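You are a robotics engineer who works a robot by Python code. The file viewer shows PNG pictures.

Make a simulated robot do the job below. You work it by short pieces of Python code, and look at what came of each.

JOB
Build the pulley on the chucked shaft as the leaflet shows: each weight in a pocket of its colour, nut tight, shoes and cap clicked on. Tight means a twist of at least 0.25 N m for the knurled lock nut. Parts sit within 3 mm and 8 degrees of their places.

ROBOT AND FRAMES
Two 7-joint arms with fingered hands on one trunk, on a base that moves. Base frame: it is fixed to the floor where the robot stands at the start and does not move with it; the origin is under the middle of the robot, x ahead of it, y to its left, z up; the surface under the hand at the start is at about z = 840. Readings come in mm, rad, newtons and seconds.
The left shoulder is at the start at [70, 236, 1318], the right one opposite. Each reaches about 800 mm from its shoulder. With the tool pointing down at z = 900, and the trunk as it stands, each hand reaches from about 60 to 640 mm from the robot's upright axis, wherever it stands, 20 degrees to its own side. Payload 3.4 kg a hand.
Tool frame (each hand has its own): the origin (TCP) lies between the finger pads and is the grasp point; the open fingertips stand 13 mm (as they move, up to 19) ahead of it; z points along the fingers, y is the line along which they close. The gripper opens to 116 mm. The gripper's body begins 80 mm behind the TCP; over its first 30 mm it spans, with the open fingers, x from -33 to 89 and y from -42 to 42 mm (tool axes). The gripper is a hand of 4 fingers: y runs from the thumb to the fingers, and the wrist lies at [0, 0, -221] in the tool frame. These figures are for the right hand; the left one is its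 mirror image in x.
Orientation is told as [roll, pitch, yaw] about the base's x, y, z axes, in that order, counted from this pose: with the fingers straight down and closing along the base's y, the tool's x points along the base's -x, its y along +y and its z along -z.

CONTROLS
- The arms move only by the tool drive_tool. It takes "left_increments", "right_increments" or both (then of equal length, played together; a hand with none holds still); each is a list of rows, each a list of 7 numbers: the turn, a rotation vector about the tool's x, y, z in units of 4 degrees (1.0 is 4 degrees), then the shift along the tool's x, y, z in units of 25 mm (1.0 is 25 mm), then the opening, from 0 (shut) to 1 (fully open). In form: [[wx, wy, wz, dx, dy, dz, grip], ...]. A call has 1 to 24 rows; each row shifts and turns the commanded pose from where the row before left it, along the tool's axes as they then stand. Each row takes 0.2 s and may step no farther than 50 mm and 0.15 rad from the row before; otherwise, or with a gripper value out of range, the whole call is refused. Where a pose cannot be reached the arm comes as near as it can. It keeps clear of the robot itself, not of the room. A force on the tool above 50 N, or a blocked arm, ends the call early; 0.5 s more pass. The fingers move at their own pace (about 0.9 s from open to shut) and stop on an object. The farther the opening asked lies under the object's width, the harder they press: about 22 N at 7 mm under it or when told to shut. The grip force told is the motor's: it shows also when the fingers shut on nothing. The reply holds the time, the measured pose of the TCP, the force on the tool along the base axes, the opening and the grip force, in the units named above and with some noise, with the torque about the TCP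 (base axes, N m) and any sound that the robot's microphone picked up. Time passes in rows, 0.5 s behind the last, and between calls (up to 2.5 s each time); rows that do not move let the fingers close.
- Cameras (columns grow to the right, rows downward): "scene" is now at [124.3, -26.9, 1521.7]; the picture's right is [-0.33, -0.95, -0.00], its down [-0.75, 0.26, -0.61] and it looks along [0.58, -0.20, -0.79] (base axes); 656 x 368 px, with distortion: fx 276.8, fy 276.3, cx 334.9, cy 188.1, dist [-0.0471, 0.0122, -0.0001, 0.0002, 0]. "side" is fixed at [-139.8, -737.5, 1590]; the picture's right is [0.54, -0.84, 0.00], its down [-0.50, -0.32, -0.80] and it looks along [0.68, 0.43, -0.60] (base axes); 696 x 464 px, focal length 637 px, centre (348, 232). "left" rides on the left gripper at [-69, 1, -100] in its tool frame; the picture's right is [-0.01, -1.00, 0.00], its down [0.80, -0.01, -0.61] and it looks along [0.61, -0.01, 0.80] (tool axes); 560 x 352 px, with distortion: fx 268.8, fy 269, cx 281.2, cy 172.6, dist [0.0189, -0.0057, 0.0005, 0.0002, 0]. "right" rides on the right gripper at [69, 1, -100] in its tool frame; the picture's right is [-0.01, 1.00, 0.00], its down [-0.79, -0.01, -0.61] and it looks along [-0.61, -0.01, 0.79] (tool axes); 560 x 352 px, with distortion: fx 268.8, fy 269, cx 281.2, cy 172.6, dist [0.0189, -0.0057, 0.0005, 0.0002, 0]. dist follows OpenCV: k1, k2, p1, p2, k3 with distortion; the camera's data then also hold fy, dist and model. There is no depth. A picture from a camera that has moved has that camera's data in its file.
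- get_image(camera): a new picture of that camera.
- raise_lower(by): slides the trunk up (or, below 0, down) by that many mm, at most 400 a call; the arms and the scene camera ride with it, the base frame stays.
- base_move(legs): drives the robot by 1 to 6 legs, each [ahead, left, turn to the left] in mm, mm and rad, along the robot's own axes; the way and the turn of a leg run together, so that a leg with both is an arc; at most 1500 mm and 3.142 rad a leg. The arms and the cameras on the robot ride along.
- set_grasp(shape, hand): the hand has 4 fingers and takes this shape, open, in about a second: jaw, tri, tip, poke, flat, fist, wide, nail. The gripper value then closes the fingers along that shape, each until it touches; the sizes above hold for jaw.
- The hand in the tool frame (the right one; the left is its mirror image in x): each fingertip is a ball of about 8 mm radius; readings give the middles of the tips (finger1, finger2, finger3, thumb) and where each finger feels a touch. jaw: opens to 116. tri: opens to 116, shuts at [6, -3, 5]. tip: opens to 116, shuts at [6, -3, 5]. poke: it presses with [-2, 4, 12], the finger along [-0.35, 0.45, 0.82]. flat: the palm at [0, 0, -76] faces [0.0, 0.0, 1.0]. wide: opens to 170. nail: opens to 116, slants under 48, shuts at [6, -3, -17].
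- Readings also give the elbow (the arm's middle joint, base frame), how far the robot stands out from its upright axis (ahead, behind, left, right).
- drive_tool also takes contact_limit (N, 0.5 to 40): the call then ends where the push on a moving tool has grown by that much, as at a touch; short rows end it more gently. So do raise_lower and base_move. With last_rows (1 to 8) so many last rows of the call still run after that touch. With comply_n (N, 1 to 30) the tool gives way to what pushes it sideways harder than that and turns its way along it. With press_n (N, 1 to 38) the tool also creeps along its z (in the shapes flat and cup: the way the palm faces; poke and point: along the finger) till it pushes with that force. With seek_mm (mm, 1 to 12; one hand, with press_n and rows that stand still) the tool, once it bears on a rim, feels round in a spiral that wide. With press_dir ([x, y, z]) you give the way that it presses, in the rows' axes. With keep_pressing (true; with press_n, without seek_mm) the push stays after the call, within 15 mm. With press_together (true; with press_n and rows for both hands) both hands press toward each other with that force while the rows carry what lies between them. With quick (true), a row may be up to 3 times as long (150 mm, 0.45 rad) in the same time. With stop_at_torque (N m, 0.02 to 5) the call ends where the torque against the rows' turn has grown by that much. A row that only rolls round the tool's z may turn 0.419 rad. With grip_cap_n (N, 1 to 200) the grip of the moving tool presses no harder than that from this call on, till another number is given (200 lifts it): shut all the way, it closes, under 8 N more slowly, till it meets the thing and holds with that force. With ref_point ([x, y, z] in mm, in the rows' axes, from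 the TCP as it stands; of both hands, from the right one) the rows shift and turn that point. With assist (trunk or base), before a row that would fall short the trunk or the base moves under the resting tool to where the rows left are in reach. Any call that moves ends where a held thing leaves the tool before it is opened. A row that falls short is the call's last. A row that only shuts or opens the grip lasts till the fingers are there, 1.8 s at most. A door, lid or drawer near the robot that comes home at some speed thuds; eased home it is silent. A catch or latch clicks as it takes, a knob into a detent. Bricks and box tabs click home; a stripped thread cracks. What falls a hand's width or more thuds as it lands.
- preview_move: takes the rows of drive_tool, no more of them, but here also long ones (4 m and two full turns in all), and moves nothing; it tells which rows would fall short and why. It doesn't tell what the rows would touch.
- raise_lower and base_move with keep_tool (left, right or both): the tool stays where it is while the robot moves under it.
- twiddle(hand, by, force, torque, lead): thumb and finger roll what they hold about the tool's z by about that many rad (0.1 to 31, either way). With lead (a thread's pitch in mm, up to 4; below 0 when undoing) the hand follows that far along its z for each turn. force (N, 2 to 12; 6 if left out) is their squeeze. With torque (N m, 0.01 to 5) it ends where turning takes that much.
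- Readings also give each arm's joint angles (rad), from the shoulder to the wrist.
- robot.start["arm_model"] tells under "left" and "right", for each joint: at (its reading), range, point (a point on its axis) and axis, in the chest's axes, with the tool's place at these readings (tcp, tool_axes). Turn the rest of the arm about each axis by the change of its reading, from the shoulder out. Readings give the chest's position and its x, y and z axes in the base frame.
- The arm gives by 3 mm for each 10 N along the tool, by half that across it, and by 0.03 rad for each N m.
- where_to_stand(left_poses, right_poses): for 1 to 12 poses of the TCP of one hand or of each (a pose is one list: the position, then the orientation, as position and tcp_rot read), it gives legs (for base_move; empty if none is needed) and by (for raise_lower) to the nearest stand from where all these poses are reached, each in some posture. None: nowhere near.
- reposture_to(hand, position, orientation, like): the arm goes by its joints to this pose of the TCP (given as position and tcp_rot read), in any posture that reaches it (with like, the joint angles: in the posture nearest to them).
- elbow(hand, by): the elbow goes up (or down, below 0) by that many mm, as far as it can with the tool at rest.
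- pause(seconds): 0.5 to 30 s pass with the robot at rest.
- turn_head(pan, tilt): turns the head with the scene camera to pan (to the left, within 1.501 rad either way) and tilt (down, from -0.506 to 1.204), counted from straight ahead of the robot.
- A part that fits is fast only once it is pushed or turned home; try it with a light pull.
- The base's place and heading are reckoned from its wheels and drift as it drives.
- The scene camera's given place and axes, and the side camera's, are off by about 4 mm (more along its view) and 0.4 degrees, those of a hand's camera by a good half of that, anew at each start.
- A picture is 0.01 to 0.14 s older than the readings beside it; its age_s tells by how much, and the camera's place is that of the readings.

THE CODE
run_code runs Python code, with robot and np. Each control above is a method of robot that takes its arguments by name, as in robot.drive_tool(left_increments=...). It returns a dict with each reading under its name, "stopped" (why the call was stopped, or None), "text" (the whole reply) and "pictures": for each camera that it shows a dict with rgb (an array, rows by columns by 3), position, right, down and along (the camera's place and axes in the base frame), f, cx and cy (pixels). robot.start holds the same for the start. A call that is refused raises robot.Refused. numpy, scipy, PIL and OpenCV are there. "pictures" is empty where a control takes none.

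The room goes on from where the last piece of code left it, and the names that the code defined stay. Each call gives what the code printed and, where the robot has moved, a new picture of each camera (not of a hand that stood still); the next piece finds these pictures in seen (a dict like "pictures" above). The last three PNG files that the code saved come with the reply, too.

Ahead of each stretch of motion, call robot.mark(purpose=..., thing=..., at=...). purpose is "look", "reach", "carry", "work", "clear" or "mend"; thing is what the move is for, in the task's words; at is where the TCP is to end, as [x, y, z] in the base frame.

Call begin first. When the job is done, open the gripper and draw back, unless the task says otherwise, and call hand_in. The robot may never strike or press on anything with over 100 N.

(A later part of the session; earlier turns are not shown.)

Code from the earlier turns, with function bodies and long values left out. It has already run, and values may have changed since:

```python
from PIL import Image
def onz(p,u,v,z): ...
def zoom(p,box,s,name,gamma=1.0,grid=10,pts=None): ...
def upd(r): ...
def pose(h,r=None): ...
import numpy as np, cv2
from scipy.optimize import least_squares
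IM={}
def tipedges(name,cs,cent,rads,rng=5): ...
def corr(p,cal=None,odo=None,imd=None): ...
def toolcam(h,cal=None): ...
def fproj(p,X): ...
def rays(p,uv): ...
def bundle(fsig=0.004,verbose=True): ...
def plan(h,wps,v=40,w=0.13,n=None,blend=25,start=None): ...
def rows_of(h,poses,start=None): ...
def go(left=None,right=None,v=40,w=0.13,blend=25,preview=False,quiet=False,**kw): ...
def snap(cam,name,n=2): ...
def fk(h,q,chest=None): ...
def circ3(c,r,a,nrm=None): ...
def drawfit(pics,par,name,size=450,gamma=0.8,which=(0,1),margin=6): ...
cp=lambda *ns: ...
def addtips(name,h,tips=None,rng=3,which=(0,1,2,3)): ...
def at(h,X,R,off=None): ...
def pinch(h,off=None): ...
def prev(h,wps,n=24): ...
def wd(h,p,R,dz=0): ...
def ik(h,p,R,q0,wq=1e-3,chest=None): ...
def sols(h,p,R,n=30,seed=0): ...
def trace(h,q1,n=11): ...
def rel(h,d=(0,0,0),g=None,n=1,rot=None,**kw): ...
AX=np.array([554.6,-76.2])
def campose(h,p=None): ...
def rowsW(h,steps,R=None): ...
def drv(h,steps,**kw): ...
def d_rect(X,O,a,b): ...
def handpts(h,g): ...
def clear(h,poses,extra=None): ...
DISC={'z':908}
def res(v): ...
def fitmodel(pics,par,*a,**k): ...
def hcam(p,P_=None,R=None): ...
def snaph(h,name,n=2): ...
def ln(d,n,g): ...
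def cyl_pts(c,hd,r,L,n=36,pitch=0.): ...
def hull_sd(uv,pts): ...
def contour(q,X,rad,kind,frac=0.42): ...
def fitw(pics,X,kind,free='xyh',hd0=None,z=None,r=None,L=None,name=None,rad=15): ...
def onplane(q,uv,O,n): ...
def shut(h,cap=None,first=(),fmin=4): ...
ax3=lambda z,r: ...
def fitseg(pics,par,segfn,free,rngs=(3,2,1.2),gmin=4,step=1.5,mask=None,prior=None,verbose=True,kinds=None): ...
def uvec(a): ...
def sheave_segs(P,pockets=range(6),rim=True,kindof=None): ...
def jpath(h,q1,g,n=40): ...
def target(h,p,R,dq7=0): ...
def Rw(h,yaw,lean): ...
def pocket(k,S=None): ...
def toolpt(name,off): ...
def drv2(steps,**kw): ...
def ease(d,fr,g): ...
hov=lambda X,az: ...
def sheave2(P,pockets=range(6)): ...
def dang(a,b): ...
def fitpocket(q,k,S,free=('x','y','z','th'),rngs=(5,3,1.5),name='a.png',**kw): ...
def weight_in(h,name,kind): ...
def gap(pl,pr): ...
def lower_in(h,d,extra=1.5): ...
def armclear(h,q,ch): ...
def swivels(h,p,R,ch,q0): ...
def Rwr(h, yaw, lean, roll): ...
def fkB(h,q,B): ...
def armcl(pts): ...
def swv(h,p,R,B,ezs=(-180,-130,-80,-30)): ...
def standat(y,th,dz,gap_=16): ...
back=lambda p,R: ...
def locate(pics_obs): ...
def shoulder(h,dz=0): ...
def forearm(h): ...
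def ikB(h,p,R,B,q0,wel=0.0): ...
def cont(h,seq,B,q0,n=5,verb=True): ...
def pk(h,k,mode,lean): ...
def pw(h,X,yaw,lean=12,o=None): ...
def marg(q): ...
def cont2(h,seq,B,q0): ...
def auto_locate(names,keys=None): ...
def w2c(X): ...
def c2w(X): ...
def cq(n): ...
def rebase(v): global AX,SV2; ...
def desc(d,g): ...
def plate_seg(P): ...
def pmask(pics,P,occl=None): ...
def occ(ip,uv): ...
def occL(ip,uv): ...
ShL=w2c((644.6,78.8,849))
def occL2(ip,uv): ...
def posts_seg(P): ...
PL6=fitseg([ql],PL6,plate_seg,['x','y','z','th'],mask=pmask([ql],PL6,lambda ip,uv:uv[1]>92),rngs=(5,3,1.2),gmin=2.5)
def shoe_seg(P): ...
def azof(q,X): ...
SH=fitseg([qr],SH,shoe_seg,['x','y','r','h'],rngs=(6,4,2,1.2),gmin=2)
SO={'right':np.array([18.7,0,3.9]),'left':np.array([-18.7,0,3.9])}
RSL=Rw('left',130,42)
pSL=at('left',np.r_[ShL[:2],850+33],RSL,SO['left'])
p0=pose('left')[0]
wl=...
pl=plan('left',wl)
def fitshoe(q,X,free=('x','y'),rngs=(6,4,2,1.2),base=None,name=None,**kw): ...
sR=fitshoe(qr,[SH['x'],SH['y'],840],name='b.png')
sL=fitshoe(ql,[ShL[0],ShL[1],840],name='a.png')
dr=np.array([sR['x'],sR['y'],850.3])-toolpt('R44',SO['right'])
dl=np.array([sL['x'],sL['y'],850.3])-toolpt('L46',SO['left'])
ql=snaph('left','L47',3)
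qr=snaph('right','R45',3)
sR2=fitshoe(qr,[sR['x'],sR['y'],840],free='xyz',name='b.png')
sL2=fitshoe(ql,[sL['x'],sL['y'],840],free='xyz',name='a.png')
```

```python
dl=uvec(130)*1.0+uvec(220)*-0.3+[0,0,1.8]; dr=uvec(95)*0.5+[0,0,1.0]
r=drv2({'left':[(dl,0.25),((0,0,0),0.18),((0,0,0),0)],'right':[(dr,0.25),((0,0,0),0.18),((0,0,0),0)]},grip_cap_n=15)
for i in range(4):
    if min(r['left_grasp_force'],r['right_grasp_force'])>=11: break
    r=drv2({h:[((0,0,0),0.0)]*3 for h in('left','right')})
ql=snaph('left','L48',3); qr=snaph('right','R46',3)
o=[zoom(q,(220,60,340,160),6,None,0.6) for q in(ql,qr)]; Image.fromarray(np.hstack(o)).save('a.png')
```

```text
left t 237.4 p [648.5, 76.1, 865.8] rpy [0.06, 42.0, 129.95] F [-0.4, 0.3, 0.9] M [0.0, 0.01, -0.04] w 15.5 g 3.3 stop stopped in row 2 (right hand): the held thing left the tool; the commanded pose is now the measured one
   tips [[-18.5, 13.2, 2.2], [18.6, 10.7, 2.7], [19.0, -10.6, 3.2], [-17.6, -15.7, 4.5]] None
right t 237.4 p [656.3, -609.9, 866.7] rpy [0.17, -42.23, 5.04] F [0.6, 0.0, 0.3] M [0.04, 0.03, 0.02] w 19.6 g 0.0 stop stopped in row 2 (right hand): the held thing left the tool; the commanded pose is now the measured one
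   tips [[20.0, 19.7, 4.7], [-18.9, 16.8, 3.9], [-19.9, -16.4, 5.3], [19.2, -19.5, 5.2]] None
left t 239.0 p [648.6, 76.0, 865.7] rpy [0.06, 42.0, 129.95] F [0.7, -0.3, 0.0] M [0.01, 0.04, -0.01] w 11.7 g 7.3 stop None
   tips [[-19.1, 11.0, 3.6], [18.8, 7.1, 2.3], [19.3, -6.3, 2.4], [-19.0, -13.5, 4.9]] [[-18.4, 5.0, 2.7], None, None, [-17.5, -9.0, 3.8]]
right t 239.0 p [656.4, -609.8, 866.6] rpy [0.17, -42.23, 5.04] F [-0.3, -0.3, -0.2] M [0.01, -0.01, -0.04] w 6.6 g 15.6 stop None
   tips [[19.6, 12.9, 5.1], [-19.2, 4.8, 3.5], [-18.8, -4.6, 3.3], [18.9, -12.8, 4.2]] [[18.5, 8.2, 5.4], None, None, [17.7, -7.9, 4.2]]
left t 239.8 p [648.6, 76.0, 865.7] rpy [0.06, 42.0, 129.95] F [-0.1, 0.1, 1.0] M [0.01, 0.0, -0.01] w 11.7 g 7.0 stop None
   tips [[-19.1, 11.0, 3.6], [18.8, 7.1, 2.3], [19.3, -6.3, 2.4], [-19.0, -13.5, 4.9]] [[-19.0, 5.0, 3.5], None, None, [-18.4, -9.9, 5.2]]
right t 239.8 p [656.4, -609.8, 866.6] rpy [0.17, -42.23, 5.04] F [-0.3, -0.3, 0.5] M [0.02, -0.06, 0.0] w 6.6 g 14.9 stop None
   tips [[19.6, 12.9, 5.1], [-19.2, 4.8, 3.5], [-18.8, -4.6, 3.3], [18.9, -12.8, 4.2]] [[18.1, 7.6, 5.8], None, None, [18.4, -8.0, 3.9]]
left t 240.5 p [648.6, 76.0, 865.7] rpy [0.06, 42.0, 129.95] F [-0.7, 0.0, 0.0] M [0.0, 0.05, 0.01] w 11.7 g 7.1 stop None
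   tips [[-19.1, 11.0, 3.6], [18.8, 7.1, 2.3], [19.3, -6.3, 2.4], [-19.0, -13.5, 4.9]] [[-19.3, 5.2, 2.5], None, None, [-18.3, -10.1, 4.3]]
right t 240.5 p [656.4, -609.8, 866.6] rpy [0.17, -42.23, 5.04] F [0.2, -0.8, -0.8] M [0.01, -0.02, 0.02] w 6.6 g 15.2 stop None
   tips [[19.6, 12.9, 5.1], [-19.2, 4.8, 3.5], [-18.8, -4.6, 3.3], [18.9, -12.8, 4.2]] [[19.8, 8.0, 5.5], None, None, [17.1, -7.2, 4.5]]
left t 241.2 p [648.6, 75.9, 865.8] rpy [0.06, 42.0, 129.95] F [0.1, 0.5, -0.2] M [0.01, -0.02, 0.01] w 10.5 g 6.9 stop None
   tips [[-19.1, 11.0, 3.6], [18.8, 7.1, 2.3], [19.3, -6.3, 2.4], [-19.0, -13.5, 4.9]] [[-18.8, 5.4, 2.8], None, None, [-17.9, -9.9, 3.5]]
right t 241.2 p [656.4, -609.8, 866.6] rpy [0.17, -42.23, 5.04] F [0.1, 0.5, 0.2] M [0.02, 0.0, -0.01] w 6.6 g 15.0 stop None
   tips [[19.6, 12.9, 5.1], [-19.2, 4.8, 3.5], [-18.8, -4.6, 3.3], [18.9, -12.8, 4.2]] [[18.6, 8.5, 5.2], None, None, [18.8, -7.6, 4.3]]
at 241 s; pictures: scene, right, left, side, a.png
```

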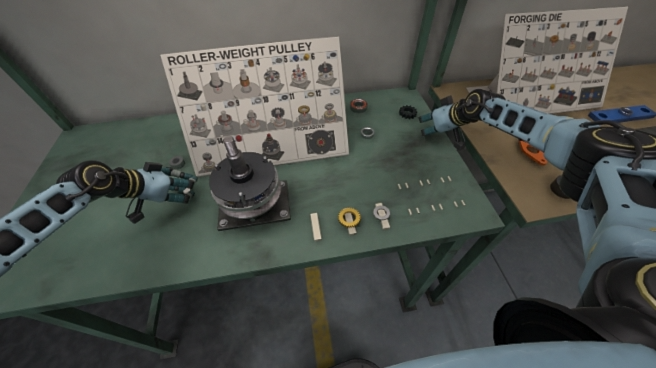

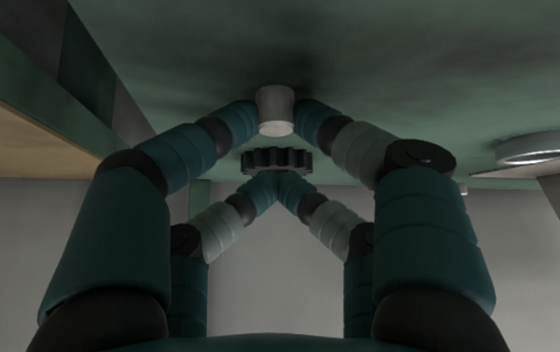

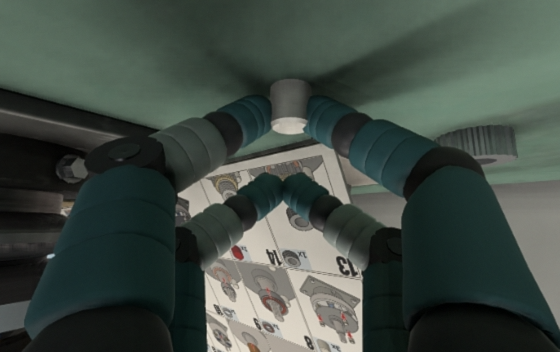

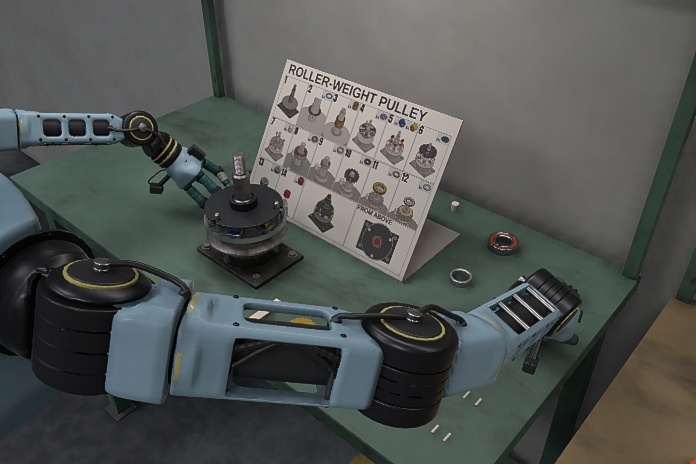

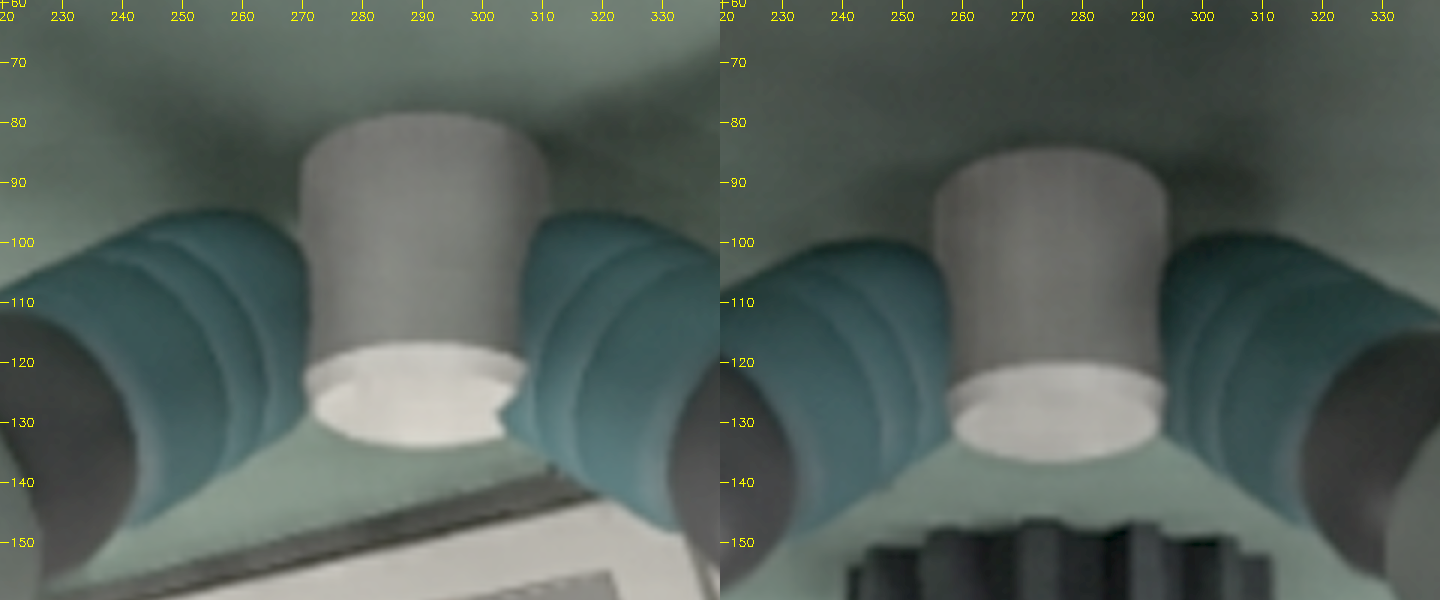

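```python
q45=hcam(IM['L45']); pts_=[]
for uv in((150.7,76.5),(423.7,77)):
    X=onz(q45,*uv,965.5); P=fitmodel([q45],dict(x=X[0],y=X[1],z=965.5,r=3.0),[('z','r','all')],['x','y','r'],n=20,rngs=(2,1.2)); pts_.append(np.array([P['x'],P['y'],965.5]))
    d=pts_[-1][:2]-[552.0,-70.9]; print(np.linalg.norm(d),np.degrees(np.arctan2(d[1],d[0])))
print(np.linalg.norm(pts_[0]-pts_[1])/3**.5)
PF,PA=pts_
def shoemask(ip,t,uv,X): return t[2]=='side' and t[1]>0.25
sL3=fitshoe(ql,[sL2['x']+1,sL2['y']+1,840],free='xyz',rngs=(5,3,1.2),mask=shoemask,name='a.png',prior=dict(z=0.5)); sR3=fitshoe(qr,[sR2['x'],sR2['y'],840.5],free='xyz',rngs=(4,2,1.2),mask=shoemask,name='b.png',prior=dict(z=0.5))
SB={}
for n,s,h in(('L48',sL3,'left'),('R46',sR3,'right')):
    P_,R_t=IM[n]['tool']; SB[h]=(np.array([s['x'],s['y'],s['z']])-P_)@R_t; print(h,'shoe bottom in tool',SB[h])
RL=Rw('left',88,42); RR=Rw('right',34,42.2)
pL=at('left',PA+[0,0,11],RL,SB['left']); pR=at('right',PF+[0,0,11],RR,SB['right'])
wl=[(pose('left')[0]+[-5,5,40],None,None,25),(pL+uvec(95)*60+[0,0,10],Rw('left',98,42),None),(pL,RL,None,22)]
wr=[(pose('right')[0]+[-5,2,40],None,None,25),((480,-330,1000),Rw('right',22,42),None),(pR+uvec(225)*55+[0,0,10],RR,None),(pR,RR,None,22)]
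N=len(plan('right',wr)); pl=plan('left',wl,n=N);pr=plan('right',wr,n=N); clear('left',pl); clear('right',pr); print(N,gap(pl,pr),pL,pR)
r=go(left=wl,right=wr,preview=True)
```

```text
{'x': 492.13, 'y': -62.57, 'z': 965.5, 'r': 2.83} n 20 mad 0.10
60.45029200684576 172.07568216331958
{'x': 590.28, 'y': -21.55, 'z': 965.5, 'r': 2.86} n 20 mad 0.08
62.45453172739549 52.20366299926071
61.41548431232617
{'r': 7.97, 'h': 15.27, 'c': 0.5, 'x': 641.78, 'y': 87.11, 'z': 840.98, 'az': 131.75} n 37 mad 0.14
{'r': 7.97, 'h': 15.27, 'c': 0.5, 'x': 643.95, 'y': -611.19, 'z': 841.14, 'az': -175.16} n 37 mad 0.27
left shoe bottom in tool [-26.4  -2.3  10.3]
right shoe bottom in tool [26.7  0.   9.9]
left clear {'leaf': 33, 'shaft': 10, 'table': 7, 'disc': 6, 'wall': 345} wrist dist 494 526
right clear {'leaf': 135, 'shaft': 12, 'table': 15, 'disc': 5, 'wall': 234} wrist dist 275 544
20 33.520245518370544 [ 587.6  -34.2 1001.8] [ 503.   -55.3 1001.7]
20 rows; every row is in reach
left fingertips at the last pose, as now bent (base frame): [[575.0, -22.0, 986.0], [578.0, -49.0, 1013.0], [591.0, -50.0, 1013.0], [599.0, -23.0, 986.0]]
right fingertips at the last pose, as now bent (base frame): [[487.0, -50.0, 985.0], [514.0, -42.0, 1011.0], [519.0, -50.0, 1012.0], [501.0, -72.0, 985.0]]
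at 241 s; pictures: scene, side, a.png, b.png
```

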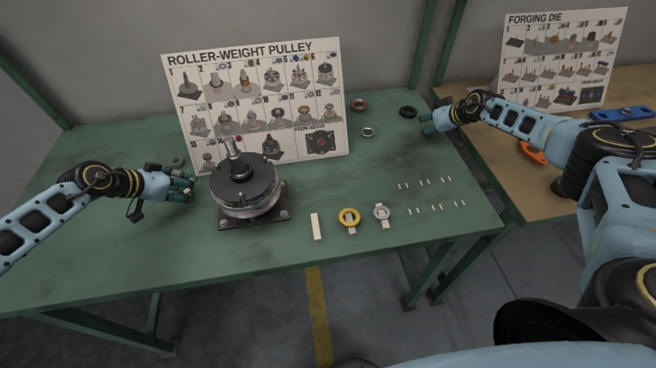

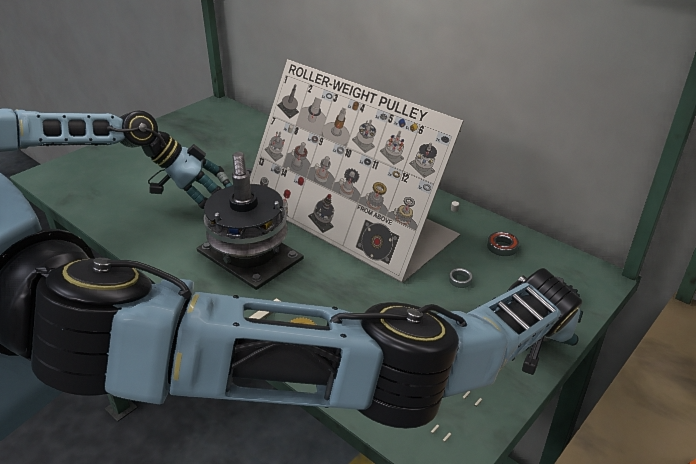

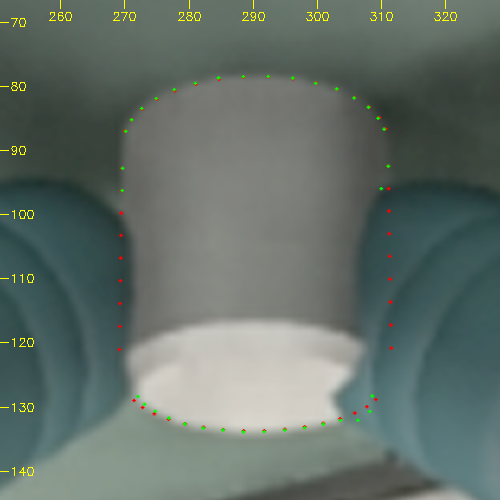

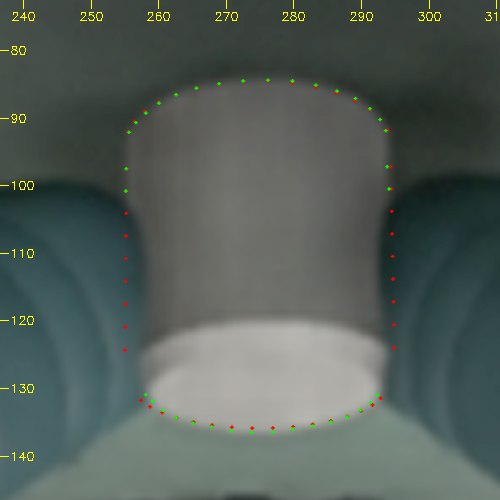

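```python
robot.mark(purpose='carry',thing='white shoes',at=pL.round().tolist())
r=go(left=wl,right=wr)
ql=snaph('left','L49',4); qr=snaph('right','R47',4)
o=[zoom(q,(200,10,360,150),4.6,None,0.6) for q in(ql,qr)]; Image.fromarray(np.hstack(o)).save('a.png')
```

```text
left t 246.7 p [586.7, -32.8, 1001.0] rpy [-0.23, 42.28, 87.66] F [0.3, -0.6, -0.5] M [-0.01, 0.0, -0.01] w 11.8 g 7.2 stop None
   err [-0.9  1.4 -0.8] [-0.29, -0.16, -0.18] tips [[-19.1, 11.2, 2.6], [18.8, 7.1, 2.3], [19.3, -6.3, 2.4], [-19.0, -13.5, 4.9]] q [1.389, 0.541, -1.351, 1.1, -1.103, 1.272, 0.405]
right t 246.7 p [503.3, -55.1, 1001.7] rpy [0.23, -42.0, 33.58] F [0.0, 1.0, -0.3] M [0.01, 0.0, 0.0] w 6.6 g 15.3 stop None
   err [ 0.3  0.2 -0. ] [0.03, 0.26, -0.27] tips [[19.6, 12.9, 5.1], [-19.2, 4.8, 3.5], [-18.8, -4.6, 3.3], [18.9, -12.8, 4.2]] q [1.482, 0.454, -1.588, 1.944, -2.29, 1.126, 2.63]
["left joints allow a turn about the tool's z of: [3.316, -2.967]", "right joints allow a turn about the tool's z of: [1.047, -6.283]"]
at 247 s; pictures: scene, right, left, side, a.png
```

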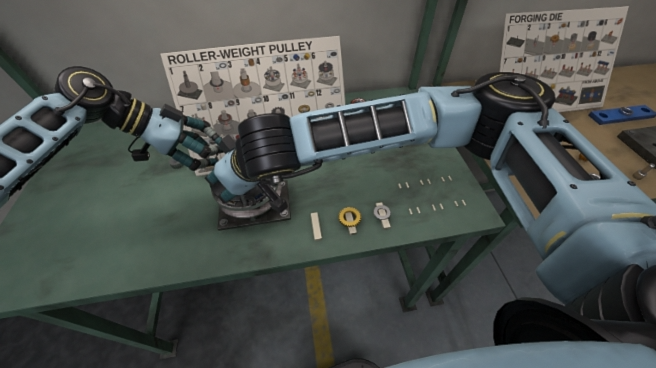

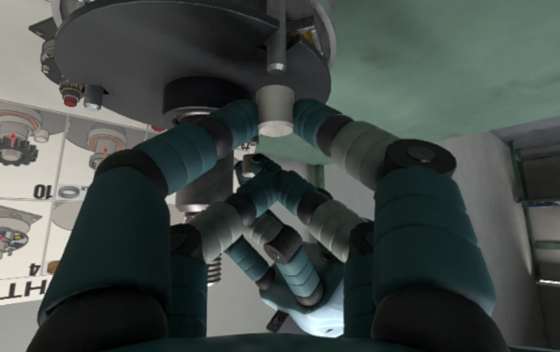

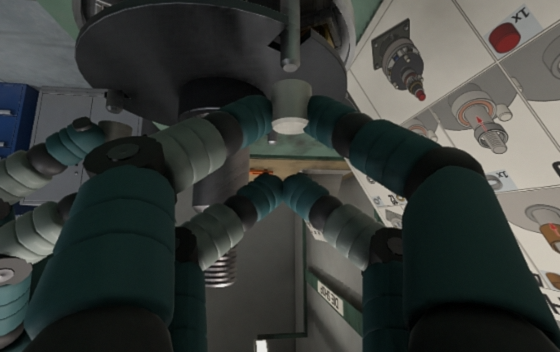

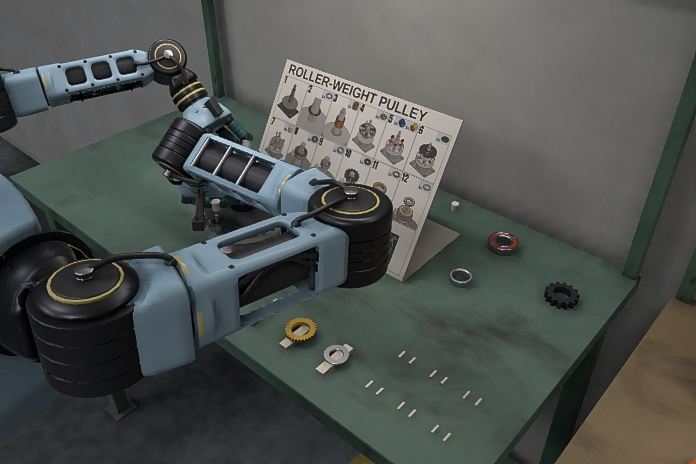

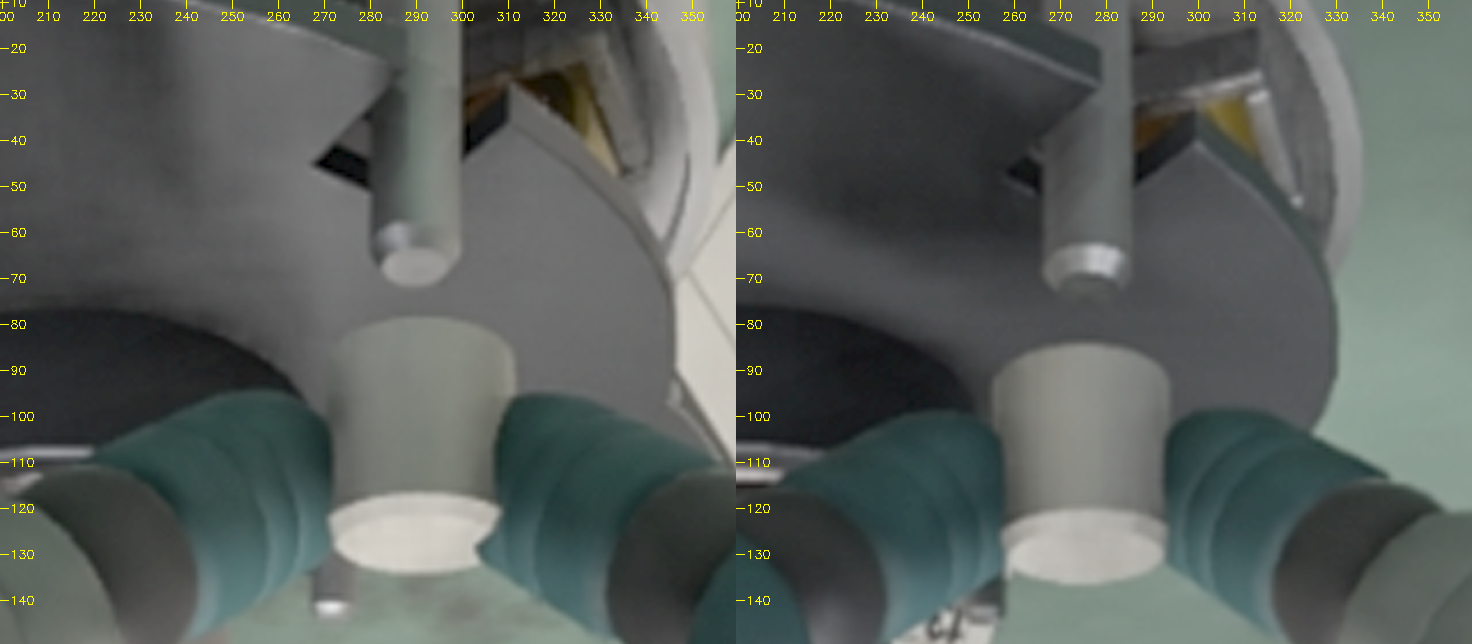

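```python
def pp_seg(P):
    X,T,tags=plate_seg(dict(P,x=P['px'],y=P['py'])); keep=[i for i,t in enumerate(tags) if t[2] in('rim','slot','end','hb')]
    X=list(X[keep]);T=list(T[keep]);tags=[tags[i] for i in keep]
    c=np.array([P['x'],P['y'],P['z']]); az=P['az']
    for s in(-1,1):
        for t in np.linspace(2,10,9): X.append(c+uvec(az+s*88)*P['pr']+[0,0,t]);T.append(np.array([0,0,1.]));tags.append(('rgb',t,'pside'))
    for a in np.arange(0,360,20.): X.append(c+uvec(a)*2.85+[0,0,P['ph']]);T.append(uvec(a+90));tags.append(('rgb',a,'ptop'))
    return np.array(X),np.array(T),tags
def fitpost(q,Xp,name=None,free=('px','py','z','th','x','y'),**kw):
    P=dict(PL6,px=552,py=-70.5,z=953.0,x=Xp[0],y=Xp[1],pr=4.0,ph=12.5,az=azof(q,Xp)); P.update(kw); P.pop('_draw',None)
    u0=fproj(q,Xp)[0][0]
    def m(ip,t,uv,X):
        if t[2] in('pside','ptop'): return False
        if t[2]=='rim' and min(abs(dang(t[1],120*k)) for k in range(3))<7: return True
        if t[2]=='hb' and abs(dang(t[1],P['az']))>70: return True
        if t[2] in('slot','end') and abs(dang(P['th']+120*t[1],P['az']))>60: return True
        return uv[1]>92 or abs(uv[0]-u0)<13
    P=fitseg([q],P,pp_seg,list(free),rngs=(4,2.5,1.5,1.0),gmin=2,mask=m)
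    if name: zoom(q,(40,0,370,130),4.4,name,0.55,pts=P['_draw'][0])
    return P
fA=fitpost(ql,PA,'a.png'); fF=fitpost(qr,PF,'b.png')
for n,f,h,yw in(('L49',fA,'left',88),('R47',fF,'right',214)):
    d=np.array([f['x'],f['y'],f['z']+12.5])-toolpt(n,SB[h]); print(h,d,'out',d@uvec(yw),'side',d@uvec(yw+90),'post r',np.hypot(f['x']-f['px'],f['y']-f['py']))
```

```text
{'x': 589.5, 'y': -25.21, 'z': 951.46, 'r': 70.66, 'th': 51.18, 'rs': 54.92, 'w': 10.04, 'ro': 24.67, 'ri': 19.67, 'h': 18.08, 'tx': 0.0, 'ty': 0.0, 'px': 551.03, 'py': -71.51, 'pr': 4.0, 'ph': 12.5, 'az': 90.8} n 81 mad 0.20
{'x': 491.41, 'y': -62.29, 'z': 951.77, 'r': 70.66, 'th': 53.34, 'rs': 54.92, 'w': 10.04, 'ro': 24.67, 'ri': 19.67, 'h': 18.08, 'tx': 0.0, 'ty': 0.0, 'px': 552.98, 'py': -69.5, 'pr': 4.0, 'ph': 12.5, 'az': -147.65} n 75 mad 0.36
left [ -0.1  -5.1 -12.4] out -5.147562210779767 side -0.051637524384788656 post r 60.19881094005876
right [ -1.5  -0.3 -11.8] out 1.419147178537953 side -0.6417809005665638 post r 61.993271352227815
at 247 s; pictures: a.png, b.png
```

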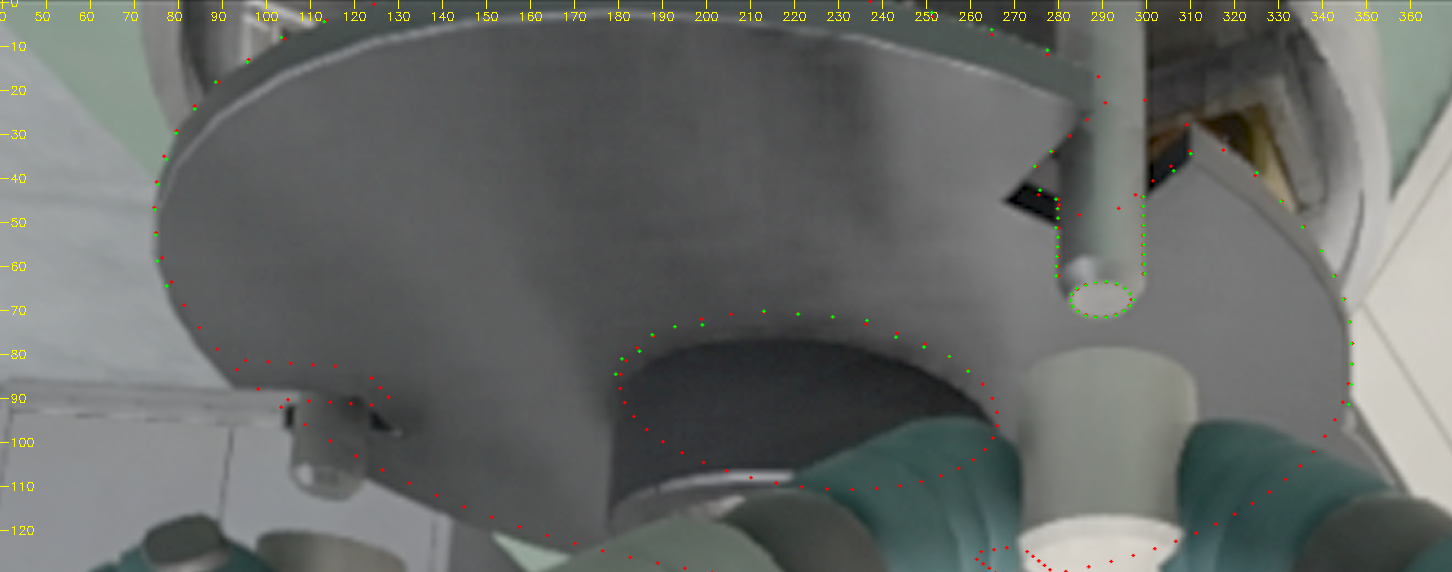

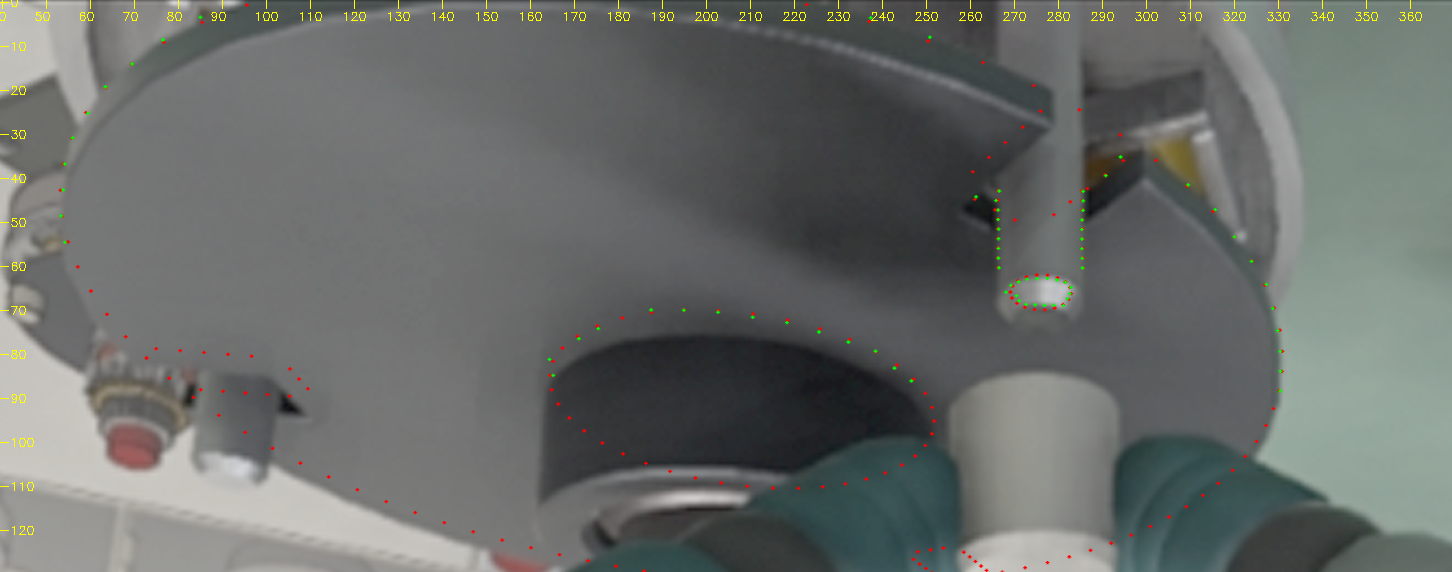

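```python
row1=[zoom(ql,(u-16,v-16,u+16,v+16),14,None,0.55,grid=5) for u,v in((290,65),(114,108),(271,140))]
row2=[zoom(qr,(u-16,v-16,u+16,v+16),14,None,0.55,grid=5) for u,v in((276,69),(92,104),(256,143))]
Image.fromarray(np.vstack([np.hstack(row1),np.hstack(row2)])).save('a.png')
zoom(ql,(70,80,160,160),10,'b.png',0.5); zoom(qr,(225,125,290,190),12,'c.png',0.5);
```

```text
at 247 s; pictures: a.png, b.png, c.png
```

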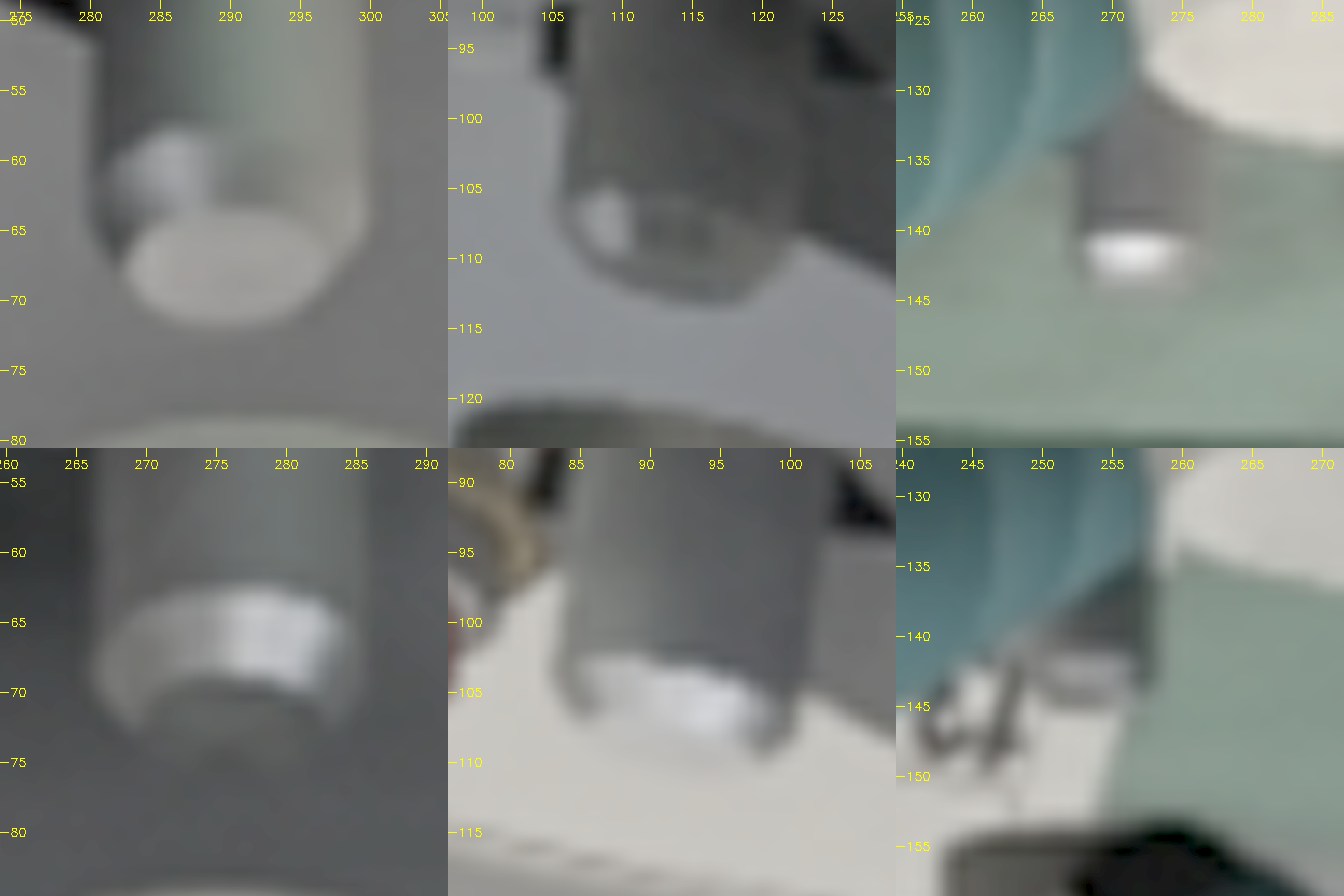

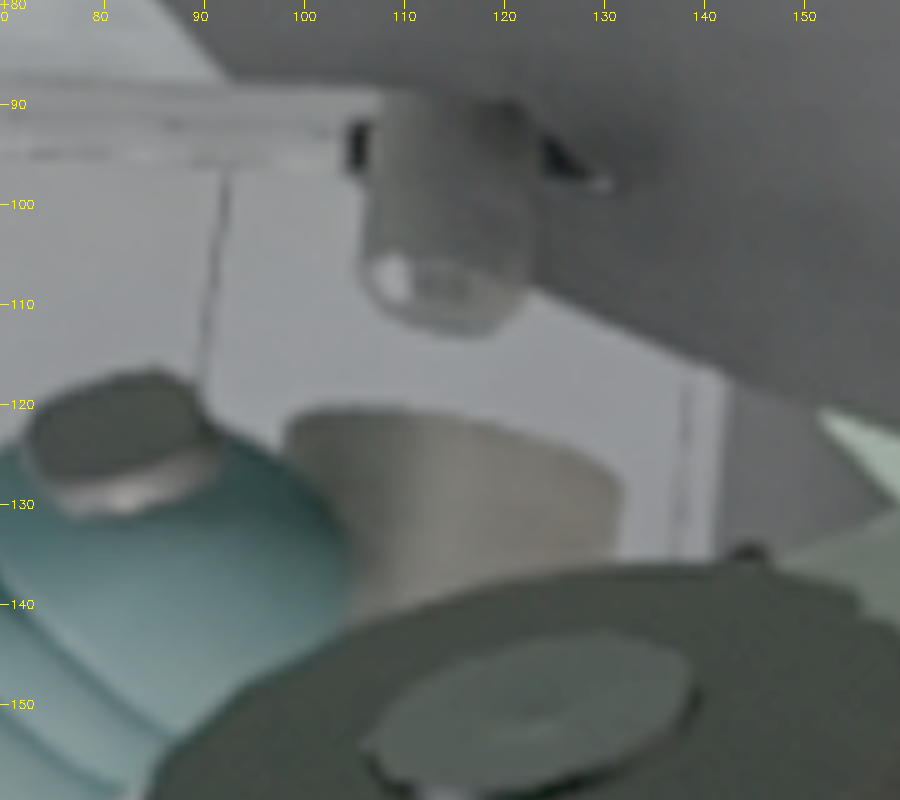

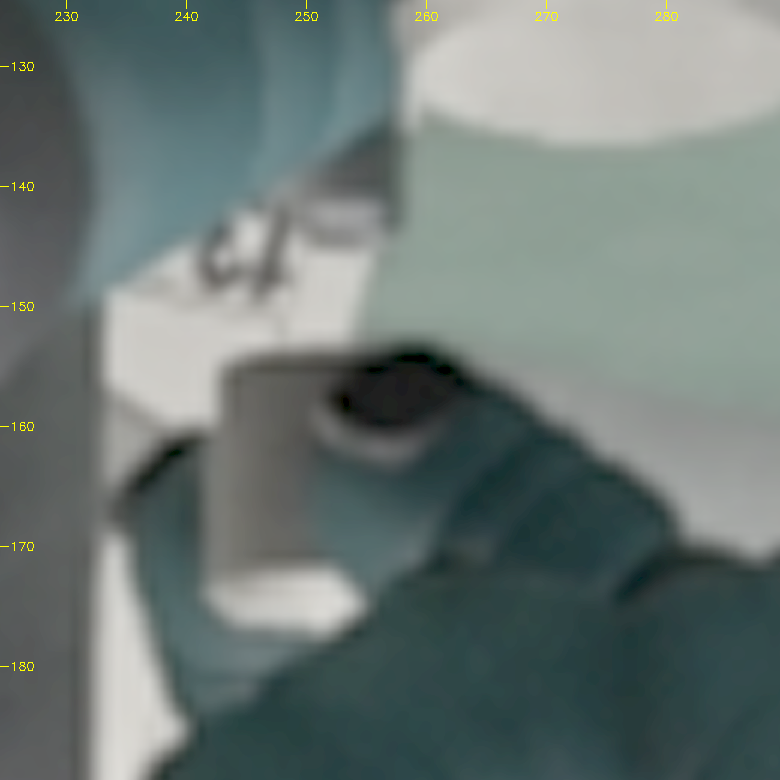

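```python
def p3(q,obs,rp=61.4,P0=(552,-70.5,965.5,52.3)):
    def X(v): return np.array([np.array(v[:3])+uvec(v[3]+120*k)*rp for k in obs])
    s=least_squares(lambda v:(fproj(q,X(v))-np.array(list(obs.values()))).ravel(),P0); print(np.round(s.x,2),np.round(s.fun,2)); return dict(zip(obs,X(s.x)))
a=p3(ql,{0:(289.6,67.7),1:(113.6,111.2),2:(272.0,143.3)}); b=p3(qr,{1:(275.7,73.0),2:(91.8,108.5),0:(253.0,144.3)})
for n,X,h,yw in(('L49',a[0],'left',88),('R47',b[1],'right',214)):
    d=X-toolpt(n,SB[h]); print(h,d,'out',d@uvec(yw),'side',d@uvec(yw+90))
```

```text
[552.1 -71.3 965.5  52.5] [ 0.  -0.2  0.1  0.  -0.2  0.4]
[554.9 -68.9 965.5  52.3] [ 0.1 -0.2  0.1  0.2 -0.3  0.1]
left [ -0.2  -2.5 -10.8] out -2.5259671388441465 side 0.09717790903481449
right [  1.1   1.3 -10.6] out -1.6469152196412586 side -0.4261873939694068
at 247 s; pictures: none, as the robot has not moved
```

```python
def sounds(r): print([l for l in r['text'].split('\n') if any(w in l.lower() for w in('sound','click','heard','thud'))], {k:r[k] for k in r if 'sound' in k})
p0=pose('left')[0]; robot.mark(purpose='work',thing='white shoe',at=(p0+[0,0,-22]).round().tolist())
r=drv('left',[((-0.1,-0.4,-4),0),((0,0,-4),0)]+ln((0,0,-15),8,0),contact_limit=5); sounds(r); print(pose('left')[0]-p0)
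ql=snaph('left','L50',2); qr=snaph('right','R48',2)
o=[zoom(ql,(220,40,360,160),5.5,None,0.6),zoom(qr,(215,120,285,180),11,None,0.6)]; Image.fromarray(np.hstack(o)).save('a.png')
```

```text
left t 249.7 p [585.7, -33.1, 980.6] rpy [-0.23, 42.28, 87.66] F [0.7, 0.1, 1.7] M [-0.03, -0.02, -0.02] w 12.2 g 14.3 stop stopped in row 10 (left hand): the force on the tool changed by as much as was asked; the commanded pose now lies on the row's line, as far along as the tool got
   tips [[-19.1, 11.2, 2.6], [19.4, 4.9, 0.6], [18.4, -4.6, 1.7], [-19.1, -12.7, 3.7]] ['heard: snap'] [[-18.4, 5.4, 3.1], None, None, [-19.2, -9.6, 2.6]]
['heard: snap'] {}
[ -1.   -0.3 -20.4]
at 250 s; pictures: scene, left, side, a.png
```

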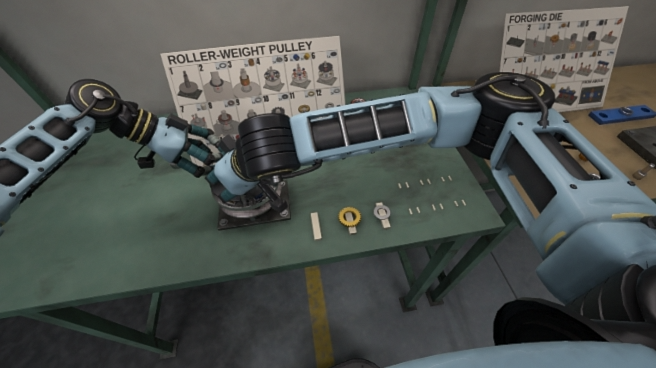

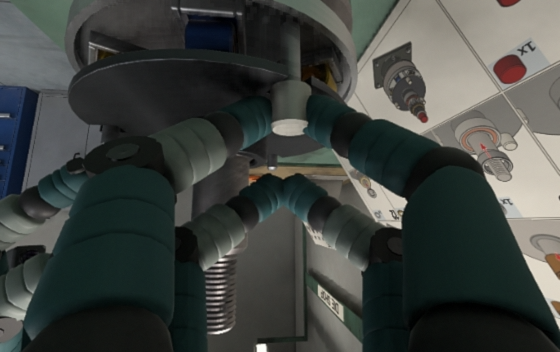

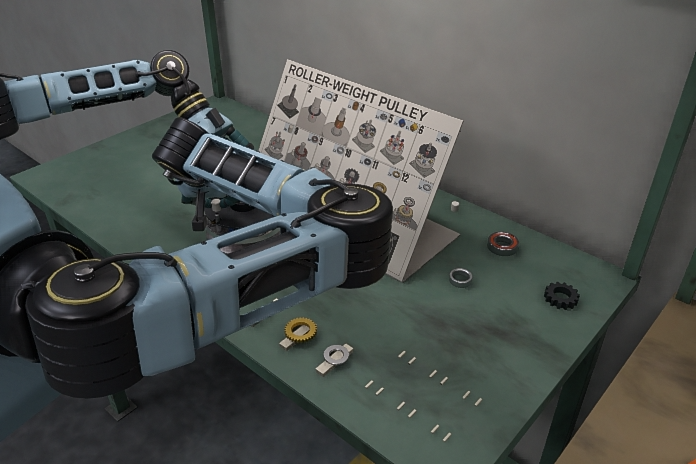

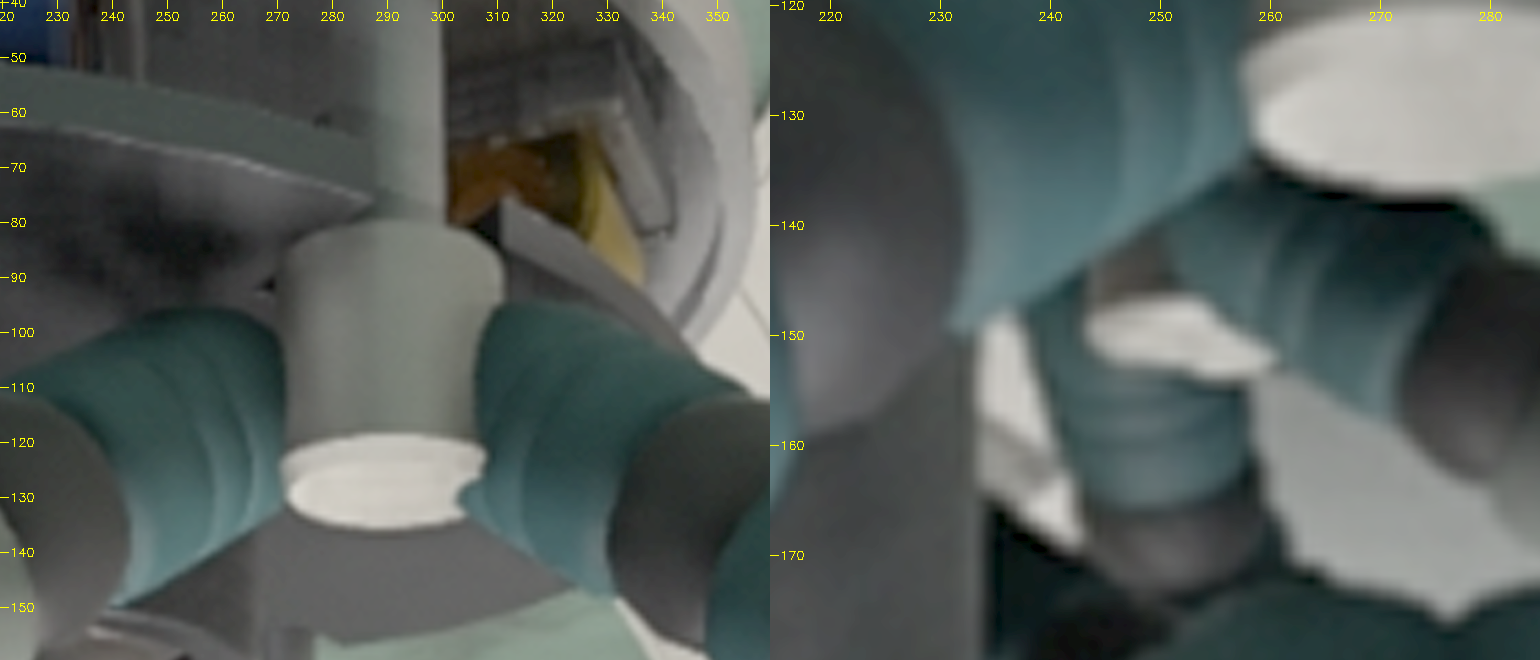

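```python
def shift_between(q0,q1,box):
    x0,y0,x1,y1=box; a=cv2.cvtColor(q0['rgb'],cv2.COLOR_RGB2GRAY).astype(np.float32); b=cv2.cvtColor(q1['rgb'],cv2.COLOR_RGB2GRAY).astype(np.float32)
    M=np.array([[1,0,x0],[0,1,y0]],np.float32); _,M=cv2.findTransformECC(a[y0:y1,x0:x1],b,M,cv2.MOTION_TRANSLATION,(3,100,1e-5),None,1); return M[:,2]-[x0,y0]
sF=shift_between(IM['R47'],IM['R48'],(262,55,290,78)); sB=shift_between(IM['R47'],IM['R48'],(82,92,104,112)); print(sF,sB)
d=uvec(214)*0.8+uvec(304)*(-0.4-sF[0]*0.42); print(d)
assert np.abs(sF).max()<3
p0=pose('right')[0]; robot.mark(purpose='work',thing='white shoe',at=(p0+[0,0,-22]).round().tolist())
r=drv('right',[(d+[0,0,-4],0),((0,0,-4),0)]+ln((0,0,-15),8,0),contact_limit=5); sounds(r); print(pose('right')[0]-p0)
qr=snaph('right','R49',2); zoom(qr,(200,40,360,160),6,'a.png',0.6);
```

```text
[0.6 0.6] [0.5 0.4]
[-1.   0.1  0. ]
right t 252.5 p [500.5, -54.9, 982.1] rpy [0.17, -41.83, 33.35] F [-0.6, -2.2, 1.8] M [0.01, 0.03, 0.0] w 6.4 g 14.2 stop stopped in row 10 (right hand): the force on the tool changed by as much as was asked; the commanded pose now lies on the row's line, as far along as the tool got
   tips [[19.6, 12.9, 5.1], [-19.2, 4.8, 3.5], [-18.8, -4.6, 3.3], [19.3, -12.3, 3.9]] ['heard: snap'] [[18.9, 7.6, 4.7], None, None, [17.9, -8.0, 4.2]]
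['heard: snap'] {}
[ -2.9   0.2 -19.5]
at 252 s; pictures: scene, right, side, a.png
```

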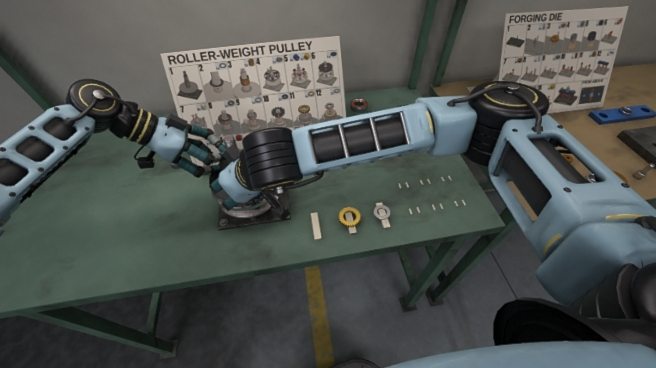

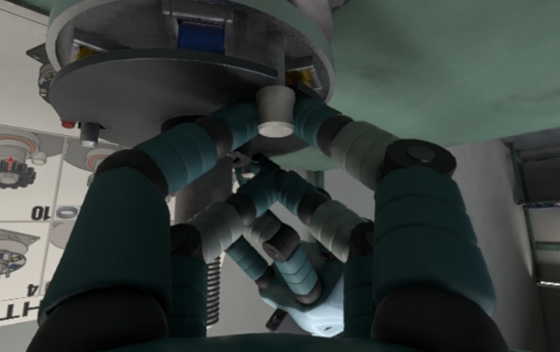

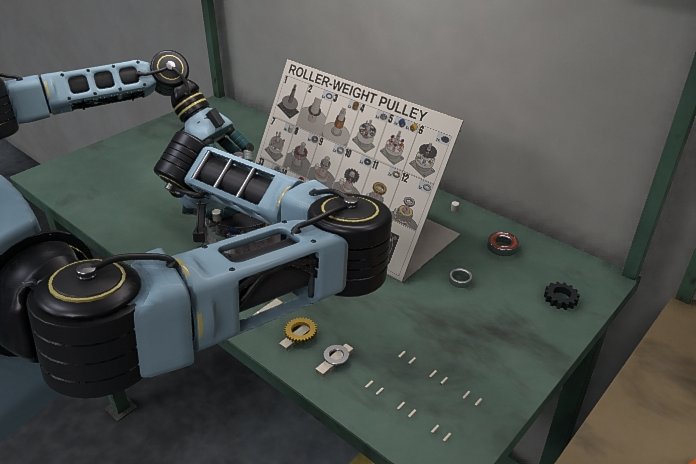

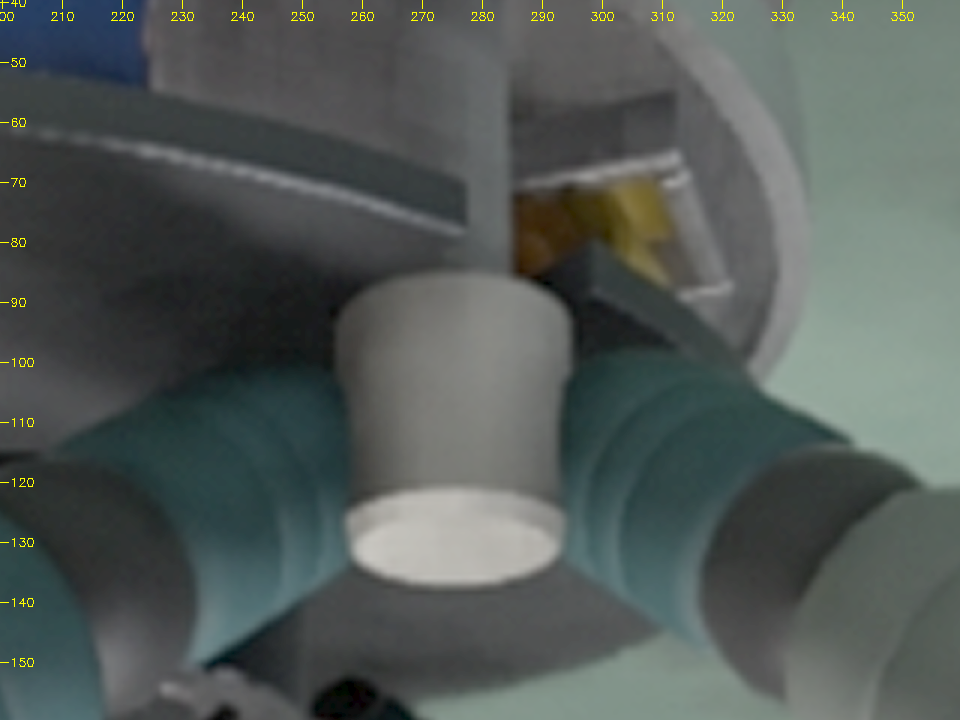

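```python
robot.mark(purpose='work',thing='white shoes',at=(pose('left')[0]+[0,0,2]).round().tolist())
for h in('left','right'):
    p0=pose(h)[0]; r=drv(h,ln((0,0,4),4,0),contact_limit=3.2); sounds(r); print(pose(h)[0]-p0)
ql=snaph('left','L51',2); qr=snaph('right','R50',2)
o=[zoom(q,(220,40,340,150),6,None,0.6) for q in(ql,qr)]; Image.fromarray(np.hstack(o)).save('a.png')
```

```text
left t 254.1 p [587.6, -33.5, 983.7] rpy [-0.06, 42.23, 87.66] F [-0.1, 0.1, -2.3] M [-0.01, 0.0, 0.03] w 11.3 g 12.4 stop stopped in row 4 (left hand): the force on the tool changed by as much as was asked; the commanded pose now lies on the row's line, as far along as the tool got
   tips [[-19.1, 11.2, 2.6], [18.9, 6.1, 2.6], [18.8, -5.9, 2.2], [-18.4, -11.6, 4.5]] [] [[-19.6, 4.6, 2.4], None, None, [-19.4, -10.2, 3.9]]
[] {}
[ 2.  -0.4  3. ]
right t 255.7 p [501.7, -56.0, 986.5] rpy [0.17, -42.06, 33.52] F [0.5, -1.6, -2.7] M [0.02, -0.04, 0.03] w 6.4 g 14.9 stop None
   tips [[19.6, 12.9, 5.1], [-19.2, 4.8, 3.5], [-18.8, -4.6, 3.3], [19.5, -12.7, 3.8]] [] [[19.6, 8.0, 5.0], None, None, [18.5, -7.4, 4.0]]
[] {}
[ 1.3 -1.   4.2]
at 257 s; pictures: scene, right, side, a.png
```

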